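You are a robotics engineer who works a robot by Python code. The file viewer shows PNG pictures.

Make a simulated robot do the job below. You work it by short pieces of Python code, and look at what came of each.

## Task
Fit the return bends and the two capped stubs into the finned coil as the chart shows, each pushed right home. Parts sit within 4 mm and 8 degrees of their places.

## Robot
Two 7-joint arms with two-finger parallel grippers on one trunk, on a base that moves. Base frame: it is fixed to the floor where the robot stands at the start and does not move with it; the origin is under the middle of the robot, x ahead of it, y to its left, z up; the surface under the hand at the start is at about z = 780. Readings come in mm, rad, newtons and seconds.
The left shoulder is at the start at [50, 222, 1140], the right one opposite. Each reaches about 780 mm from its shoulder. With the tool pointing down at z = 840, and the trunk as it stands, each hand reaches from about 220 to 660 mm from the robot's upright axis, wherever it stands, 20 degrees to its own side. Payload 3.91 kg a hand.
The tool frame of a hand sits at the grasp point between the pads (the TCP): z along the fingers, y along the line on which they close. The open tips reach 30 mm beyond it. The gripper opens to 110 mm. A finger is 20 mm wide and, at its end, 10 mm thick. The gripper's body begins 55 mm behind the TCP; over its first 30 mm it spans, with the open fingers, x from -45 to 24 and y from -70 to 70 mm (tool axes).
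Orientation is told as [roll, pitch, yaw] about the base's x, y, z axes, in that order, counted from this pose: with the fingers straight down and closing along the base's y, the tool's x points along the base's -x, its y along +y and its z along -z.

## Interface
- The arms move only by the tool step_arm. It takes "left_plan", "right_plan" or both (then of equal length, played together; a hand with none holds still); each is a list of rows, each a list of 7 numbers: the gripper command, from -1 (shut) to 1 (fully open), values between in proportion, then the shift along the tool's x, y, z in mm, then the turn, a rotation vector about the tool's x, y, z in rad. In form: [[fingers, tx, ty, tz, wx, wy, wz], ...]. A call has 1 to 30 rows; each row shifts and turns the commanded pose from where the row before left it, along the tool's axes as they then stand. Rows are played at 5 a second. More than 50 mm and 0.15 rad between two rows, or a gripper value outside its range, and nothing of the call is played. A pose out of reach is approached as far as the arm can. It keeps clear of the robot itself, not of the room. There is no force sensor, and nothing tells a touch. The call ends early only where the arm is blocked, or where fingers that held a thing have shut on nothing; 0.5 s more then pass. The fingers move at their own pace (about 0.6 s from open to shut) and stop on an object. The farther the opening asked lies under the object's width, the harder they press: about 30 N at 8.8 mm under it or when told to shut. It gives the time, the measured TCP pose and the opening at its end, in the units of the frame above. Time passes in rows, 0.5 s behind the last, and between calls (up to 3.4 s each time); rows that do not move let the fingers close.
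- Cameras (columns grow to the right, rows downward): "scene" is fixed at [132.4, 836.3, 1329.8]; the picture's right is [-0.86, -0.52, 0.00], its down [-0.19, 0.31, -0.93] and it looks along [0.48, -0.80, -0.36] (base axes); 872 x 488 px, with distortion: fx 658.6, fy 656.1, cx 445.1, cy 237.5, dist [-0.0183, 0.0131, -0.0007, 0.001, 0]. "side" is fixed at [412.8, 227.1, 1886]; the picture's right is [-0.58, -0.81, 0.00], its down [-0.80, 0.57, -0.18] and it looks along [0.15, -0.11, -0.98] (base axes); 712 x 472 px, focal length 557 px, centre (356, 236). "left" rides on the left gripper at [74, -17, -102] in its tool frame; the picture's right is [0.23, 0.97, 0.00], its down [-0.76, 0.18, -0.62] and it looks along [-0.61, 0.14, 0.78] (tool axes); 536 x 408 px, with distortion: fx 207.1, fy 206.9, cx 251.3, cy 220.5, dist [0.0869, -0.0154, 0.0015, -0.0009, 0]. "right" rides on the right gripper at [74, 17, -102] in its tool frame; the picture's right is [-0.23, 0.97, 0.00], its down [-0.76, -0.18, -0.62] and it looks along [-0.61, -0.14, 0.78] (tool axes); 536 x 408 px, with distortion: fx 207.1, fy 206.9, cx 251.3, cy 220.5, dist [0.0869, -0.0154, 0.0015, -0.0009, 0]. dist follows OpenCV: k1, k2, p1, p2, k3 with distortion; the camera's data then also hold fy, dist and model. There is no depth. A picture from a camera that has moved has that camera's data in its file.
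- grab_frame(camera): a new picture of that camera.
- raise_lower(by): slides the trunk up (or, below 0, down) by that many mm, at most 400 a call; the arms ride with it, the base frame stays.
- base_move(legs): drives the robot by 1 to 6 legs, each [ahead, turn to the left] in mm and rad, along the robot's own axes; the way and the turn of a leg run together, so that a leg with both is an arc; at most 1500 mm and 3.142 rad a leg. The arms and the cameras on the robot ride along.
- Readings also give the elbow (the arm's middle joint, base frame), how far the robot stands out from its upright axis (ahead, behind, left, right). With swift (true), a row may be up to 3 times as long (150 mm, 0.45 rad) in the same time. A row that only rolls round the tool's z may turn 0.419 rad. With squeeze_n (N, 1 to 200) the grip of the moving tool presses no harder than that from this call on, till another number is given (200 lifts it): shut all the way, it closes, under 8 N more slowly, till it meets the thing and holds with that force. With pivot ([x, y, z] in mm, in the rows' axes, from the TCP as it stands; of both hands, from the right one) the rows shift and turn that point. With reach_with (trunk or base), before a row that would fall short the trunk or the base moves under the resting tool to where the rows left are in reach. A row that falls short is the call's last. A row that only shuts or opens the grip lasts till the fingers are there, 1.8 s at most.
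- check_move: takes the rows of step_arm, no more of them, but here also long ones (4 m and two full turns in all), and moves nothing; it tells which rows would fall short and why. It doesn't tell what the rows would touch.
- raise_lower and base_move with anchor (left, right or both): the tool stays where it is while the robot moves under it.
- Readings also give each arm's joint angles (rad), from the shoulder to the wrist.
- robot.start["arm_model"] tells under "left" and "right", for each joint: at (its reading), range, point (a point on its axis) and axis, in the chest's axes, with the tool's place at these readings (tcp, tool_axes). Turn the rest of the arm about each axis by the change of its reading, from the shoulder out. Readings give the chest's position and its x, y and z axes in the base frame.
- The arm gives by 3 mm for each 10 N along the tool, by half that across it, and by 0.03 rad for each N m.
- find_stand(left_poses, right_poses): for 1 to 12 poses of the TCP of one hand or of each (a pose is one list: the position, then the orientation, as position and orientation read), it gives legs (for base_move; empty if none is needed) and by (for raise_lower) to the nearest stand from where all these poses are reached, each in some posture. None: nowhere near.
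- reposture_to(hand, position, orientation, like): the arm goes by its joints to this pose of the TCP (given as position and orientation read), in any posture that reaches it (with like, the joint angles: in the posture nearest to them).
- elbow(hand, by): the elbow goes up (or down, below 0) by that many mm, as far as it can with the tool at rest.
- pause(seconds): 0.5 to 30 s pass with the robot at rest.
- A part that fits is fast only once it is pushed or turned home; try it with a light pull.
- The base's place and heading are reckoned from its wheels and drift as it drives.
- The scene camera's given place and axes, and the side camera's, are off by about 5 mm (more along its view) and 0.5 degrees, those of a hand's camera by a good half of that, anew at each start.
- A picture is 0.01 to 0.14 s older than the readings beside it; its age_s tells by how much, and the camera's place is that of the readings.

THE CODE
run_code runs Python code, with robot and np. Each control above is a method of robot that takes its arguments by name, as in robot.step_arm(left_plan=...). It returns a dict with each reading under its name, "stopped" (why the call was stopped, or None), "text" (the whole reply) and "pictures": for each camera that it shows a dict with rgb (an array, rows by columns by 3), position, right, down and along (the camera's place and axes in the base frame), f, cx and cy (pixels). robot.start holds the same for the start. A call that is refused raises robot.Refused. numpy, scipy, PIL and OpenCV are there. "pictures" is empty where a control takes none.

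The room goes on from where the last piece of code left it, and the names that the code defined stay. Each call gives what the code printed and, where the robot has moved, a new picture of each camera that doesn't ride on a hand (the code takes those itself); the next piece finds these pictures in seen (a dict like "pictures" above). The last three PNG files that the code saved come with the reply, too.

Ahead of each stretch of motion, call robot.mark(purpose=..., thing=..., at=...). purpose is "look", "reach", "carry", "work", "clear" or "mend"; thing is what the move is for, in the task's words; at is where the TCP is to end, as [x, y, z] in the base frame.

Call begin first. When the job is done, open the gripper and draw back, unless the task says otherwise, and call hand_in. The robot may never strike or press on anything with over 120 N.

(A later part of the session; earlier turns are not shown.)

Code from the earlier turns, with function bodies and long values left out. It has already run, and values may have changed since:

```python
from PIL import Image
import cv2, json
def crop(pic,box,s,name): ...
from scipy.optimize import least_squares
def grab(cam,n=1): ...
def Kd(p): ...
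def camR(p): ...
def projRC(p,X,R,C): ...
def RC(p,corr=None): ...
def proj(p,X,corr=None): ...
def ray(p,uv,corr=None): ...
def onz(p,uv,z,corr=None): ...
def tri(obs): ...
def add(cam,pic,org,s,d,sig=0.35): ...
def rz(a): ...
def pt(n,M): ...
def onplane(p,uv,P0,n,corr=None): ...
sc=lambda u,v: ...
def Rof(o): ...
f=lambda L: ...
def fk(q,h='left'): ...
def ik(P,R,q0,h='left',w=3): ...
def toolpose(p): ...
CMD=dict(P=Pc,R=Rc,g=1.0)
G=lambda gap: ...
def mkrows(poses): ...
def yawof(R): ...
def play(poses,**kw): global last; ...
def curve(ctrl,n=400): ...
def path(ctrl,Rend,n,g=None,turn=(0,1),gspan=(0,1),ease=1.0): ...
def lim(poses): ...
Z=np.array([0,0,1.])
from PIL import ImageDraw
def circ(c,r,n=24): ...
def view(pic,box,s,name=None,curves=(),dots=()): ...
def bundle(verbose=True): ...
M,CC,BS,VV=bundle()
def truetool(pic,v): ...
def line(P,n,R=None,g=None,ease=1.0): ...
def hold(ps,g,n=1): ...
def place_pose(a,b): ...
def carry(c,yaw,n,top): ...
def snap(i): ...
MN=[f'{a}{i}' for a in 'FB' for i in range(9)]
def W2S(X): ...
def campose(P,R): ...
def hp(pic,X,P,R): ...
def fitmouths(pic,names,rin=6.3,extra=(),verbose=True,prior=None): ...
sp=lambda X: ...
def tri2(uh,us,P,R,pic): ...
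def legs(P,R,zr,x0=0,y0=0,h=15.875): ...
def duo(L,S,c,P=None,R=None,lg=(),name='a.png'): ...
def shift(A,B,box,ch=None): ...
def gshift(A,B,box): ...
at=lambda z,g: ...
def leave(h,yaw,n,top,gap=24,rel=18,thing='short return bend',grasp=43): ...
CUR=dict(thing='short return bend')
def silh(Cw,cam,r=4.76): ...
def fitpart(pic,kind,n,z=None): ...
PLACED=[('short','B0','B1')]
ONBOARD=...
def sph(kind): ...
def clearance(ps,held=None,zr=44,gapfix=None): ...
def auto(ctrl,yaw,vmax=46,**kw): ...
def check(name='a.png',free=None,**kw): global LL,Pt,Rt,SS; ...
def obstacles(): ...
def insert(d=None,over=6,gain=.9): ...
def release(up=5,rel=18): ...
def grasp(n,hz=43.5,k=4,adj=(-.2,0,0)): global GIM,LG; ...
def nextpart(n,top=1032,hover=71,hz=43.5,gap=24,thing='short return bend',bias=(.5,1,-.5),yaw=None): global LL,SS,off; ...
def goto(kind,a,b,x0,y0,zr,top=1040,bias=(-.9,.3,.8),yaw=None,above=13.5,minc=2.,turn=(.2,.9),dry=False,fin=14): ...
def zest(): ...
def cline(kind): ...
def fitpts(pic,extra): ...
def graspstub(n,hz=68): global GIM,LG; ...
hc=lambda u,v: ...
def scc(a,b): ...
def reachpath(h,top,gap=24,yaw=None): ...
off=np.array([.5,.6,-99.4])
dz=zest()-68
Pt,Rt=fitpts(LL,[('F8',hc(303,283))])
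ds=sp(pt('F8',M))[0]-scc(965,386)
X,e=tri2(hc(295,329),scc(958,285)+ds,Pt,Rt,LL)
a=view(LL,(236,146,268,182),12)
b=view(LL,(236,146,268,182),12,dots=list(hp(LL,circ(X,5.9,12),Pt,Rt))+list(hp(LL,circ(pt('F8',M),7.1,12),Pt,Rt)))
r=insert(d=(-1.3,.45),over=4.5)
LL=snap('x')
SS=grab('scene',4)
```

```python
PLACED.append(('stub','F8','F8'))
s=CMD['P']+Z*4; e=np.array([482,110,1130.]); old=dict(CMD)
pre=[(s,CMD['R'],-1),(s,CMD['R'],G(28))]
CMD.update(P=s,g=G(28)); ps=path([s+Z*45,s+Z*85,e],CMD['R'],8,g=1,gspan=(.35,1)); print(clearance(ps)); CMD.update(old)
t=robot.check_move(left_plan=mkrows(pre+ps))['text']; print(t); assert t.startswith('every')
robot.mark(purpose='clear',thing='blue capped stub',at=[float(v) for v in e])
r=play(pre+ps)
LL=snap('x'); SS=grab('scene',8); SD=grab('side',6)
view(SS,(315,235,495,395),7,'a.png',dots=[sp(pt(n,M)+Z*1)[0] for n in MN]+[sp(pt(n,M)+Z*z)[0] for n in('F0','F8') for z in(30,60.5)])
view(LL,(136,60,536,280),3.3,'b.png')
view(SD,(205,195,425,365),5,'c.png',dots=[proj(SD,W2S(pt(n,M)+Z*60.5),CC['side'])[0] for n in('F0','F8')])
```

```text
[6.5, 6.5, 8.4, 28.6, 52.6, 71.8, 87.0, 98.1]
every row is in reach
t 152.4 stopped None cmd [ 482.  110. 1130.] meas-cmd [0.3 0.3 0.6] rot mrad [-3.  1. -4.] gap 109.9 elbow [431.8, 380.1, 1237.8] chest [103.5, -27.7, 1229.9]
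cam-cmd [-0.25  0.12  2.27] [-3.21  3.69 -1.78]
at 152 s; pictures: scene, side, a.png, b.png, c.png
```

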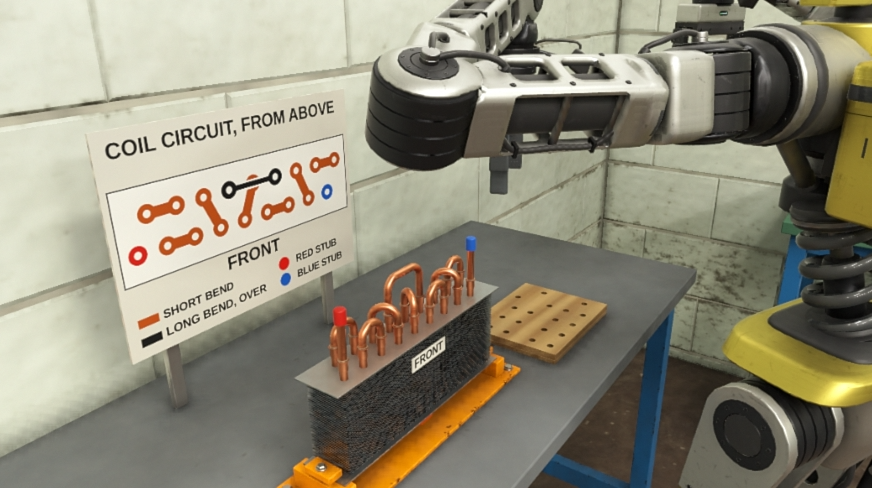

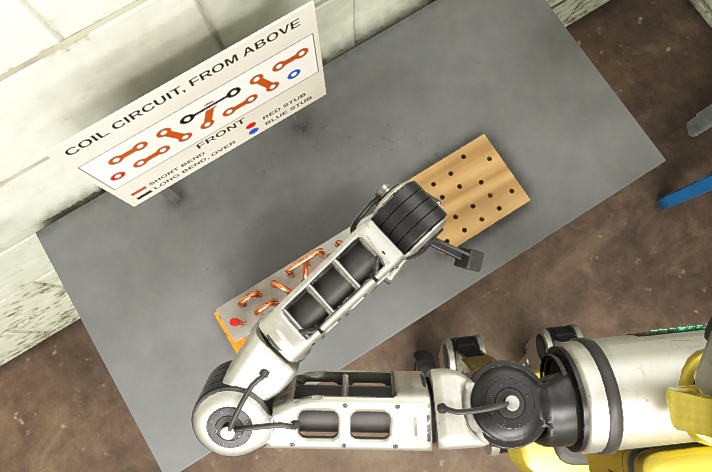

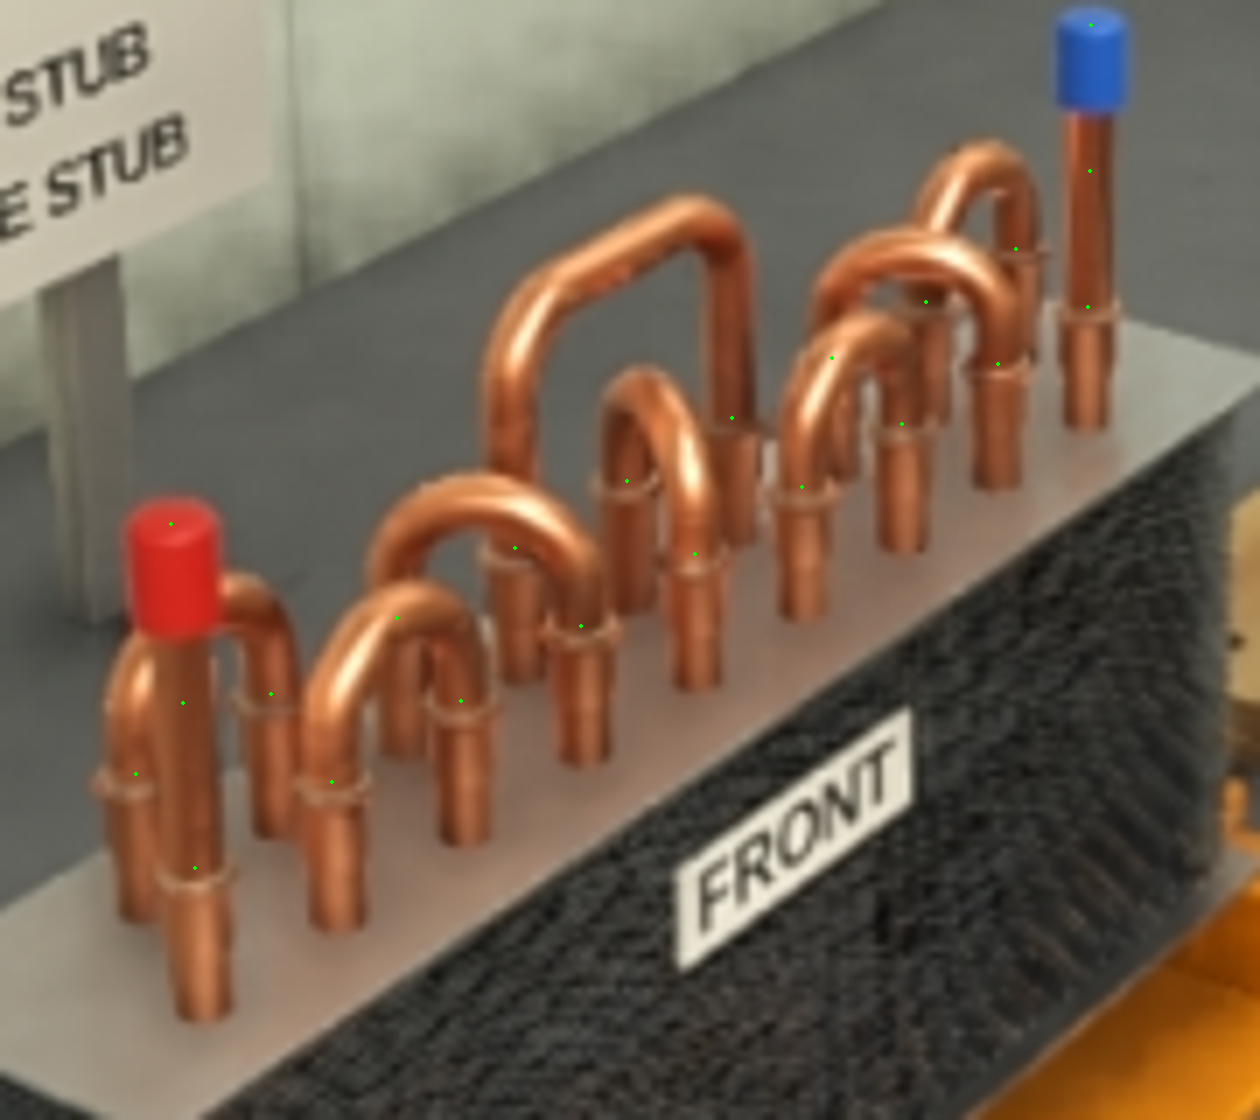

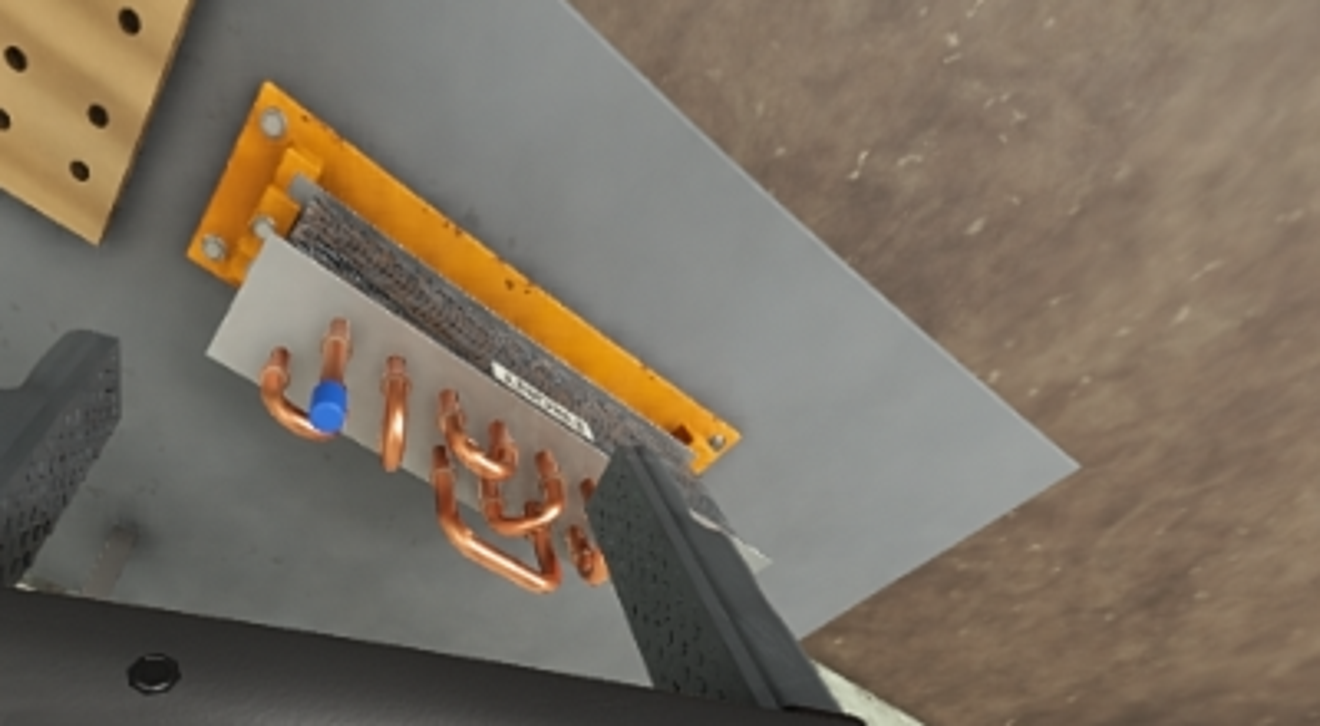

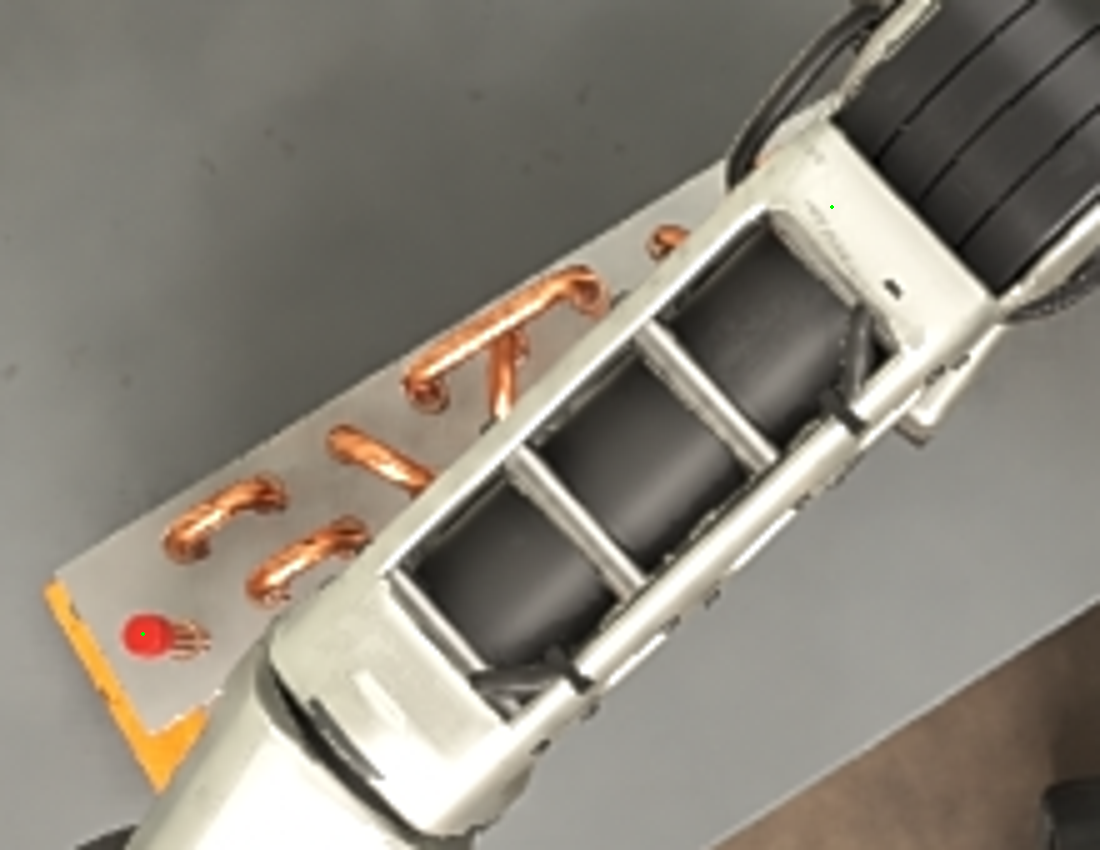

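```python
camS=RC(SS,CC['scene'])[1]; dots=[]
for k,a,b in PLACED:
    c_,y_=place_pose(a,b); X,N=silh(c_+Z*2+cline(k)@rz(y_).T,camS); dots+=list(sp(X[::3]))
view(SS,(315,235,495,385),7,'a.png',dots=dots)
for n,uv_s,other in (('F0',np.array([173,524])/7+(315,235),(SD,np.array([144,635])/5+(205,195),CC['side'])),('F8',np.array([1093,23])/7+(315,235),(LL,np.array([327,417])/3.3+(136,60),CC['left']))):
    f=lambda X:np.r_[sp(X)[0]-uv_s,proj(other[0],W2S(X) if other[0] is SD else X,other[2])[0]-other[1]]
    d=least_squares(f,pt(n,M)+Z*60).x-pt(n,M); print(n,'cap top',d,'tilt deg',np.degrees(np.hypot(*d[:2])/d[2]))
src=np.float32(np.array([(105,455),(1052,216),(1069,505),(182,840)])/4+(80,80)-.5)
ch=cv2.warpPerspective(SS['rgb'],cv2.getPerspectiveTransform(src,np.float32([(0,0),(900,0),(900,270),(0,270)])),(900,270),flags=cv2.INTER_CUBIC)
im=Image.new('RGB',(900,200),'white'); d=ImageDraw.Draw(im)
q=lambda n:(lambda v:(450-v[1]*2.8,100-v[0]*2.8))((pt(n,M)-[M['cx'],M['cy'],0])@rz(M['cyaw']))
for k,a,b in PLACED:
    if k=='stub': u,v=q(a); d.ellipse([u-15,v-15,u+15,v+15],fill='red' if a=='F0' else 'blue')
    else: d.line([q(a),q(b)],fill='black' if k=='long' else (200,90,20),width=16)
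Image.fromarray(np.vstack([ch,im])).save('b.png')
```

```text
F0 cap top [-0.46  0.01 60.58] tilt deg 0.4337304928376567
F8 cap top [-0.27  0.78 61.51] tilt deg 0.7650078351158262
at 152 s; pictures: a.png, b.png
```

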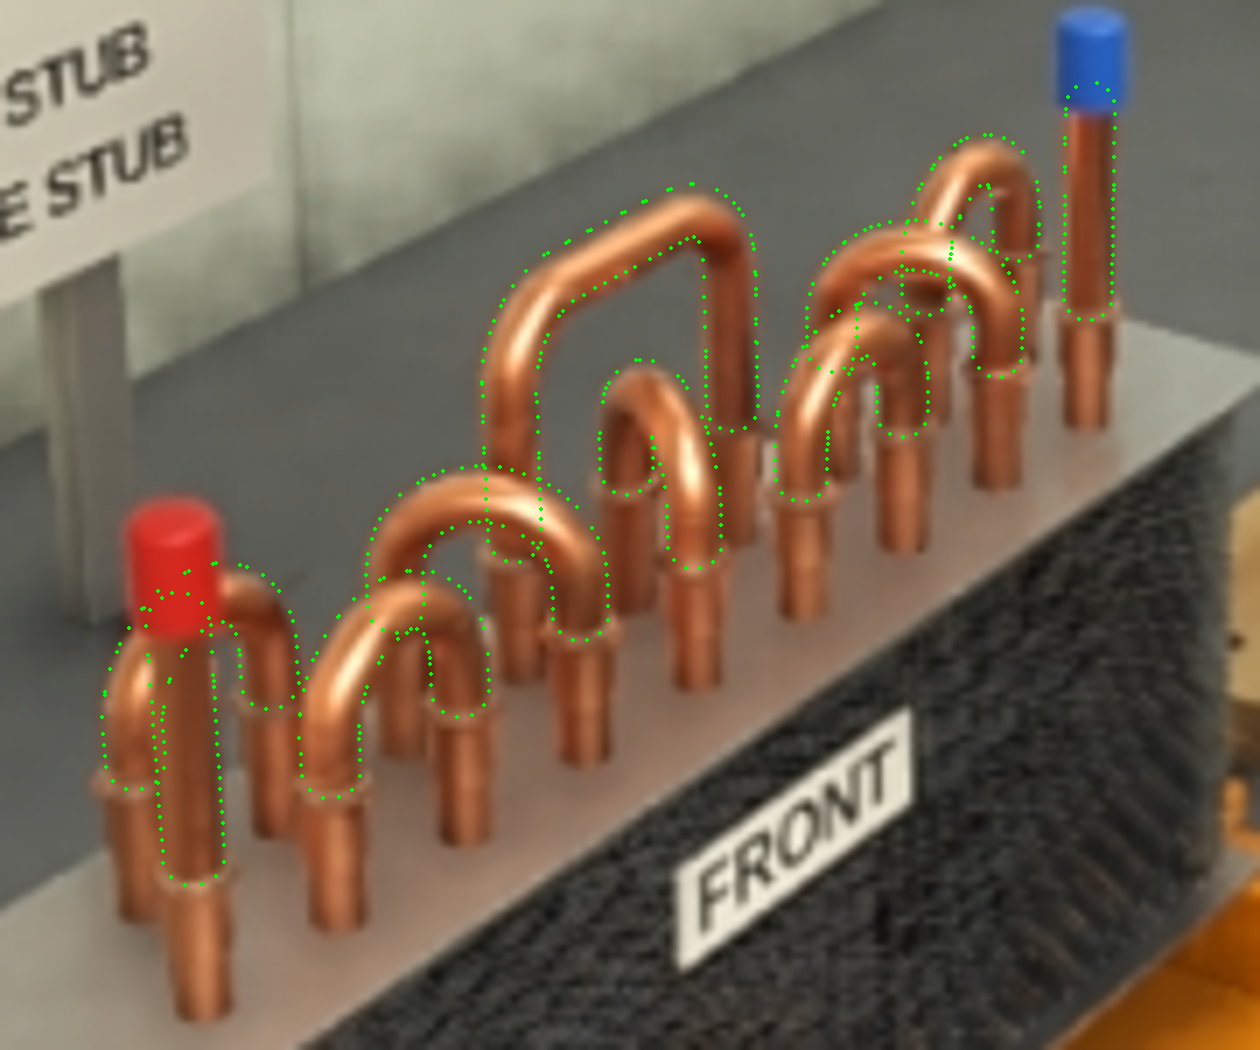

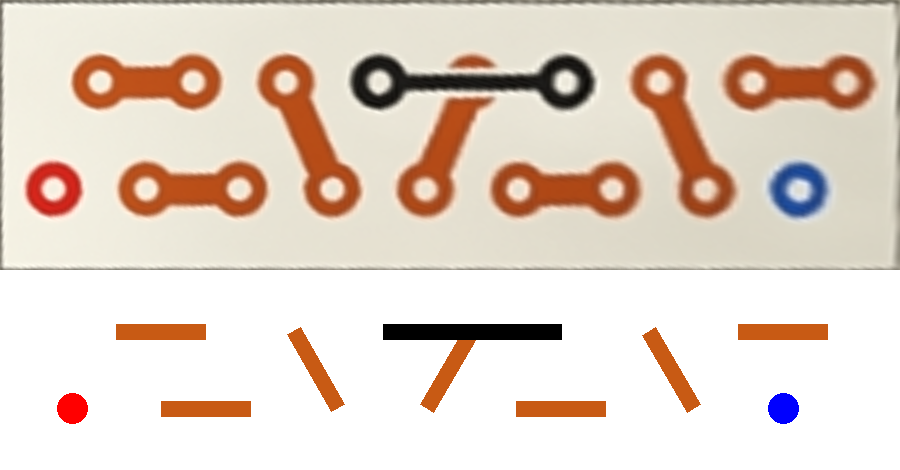

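Request:
hand_in()

```text
Handed in.
```

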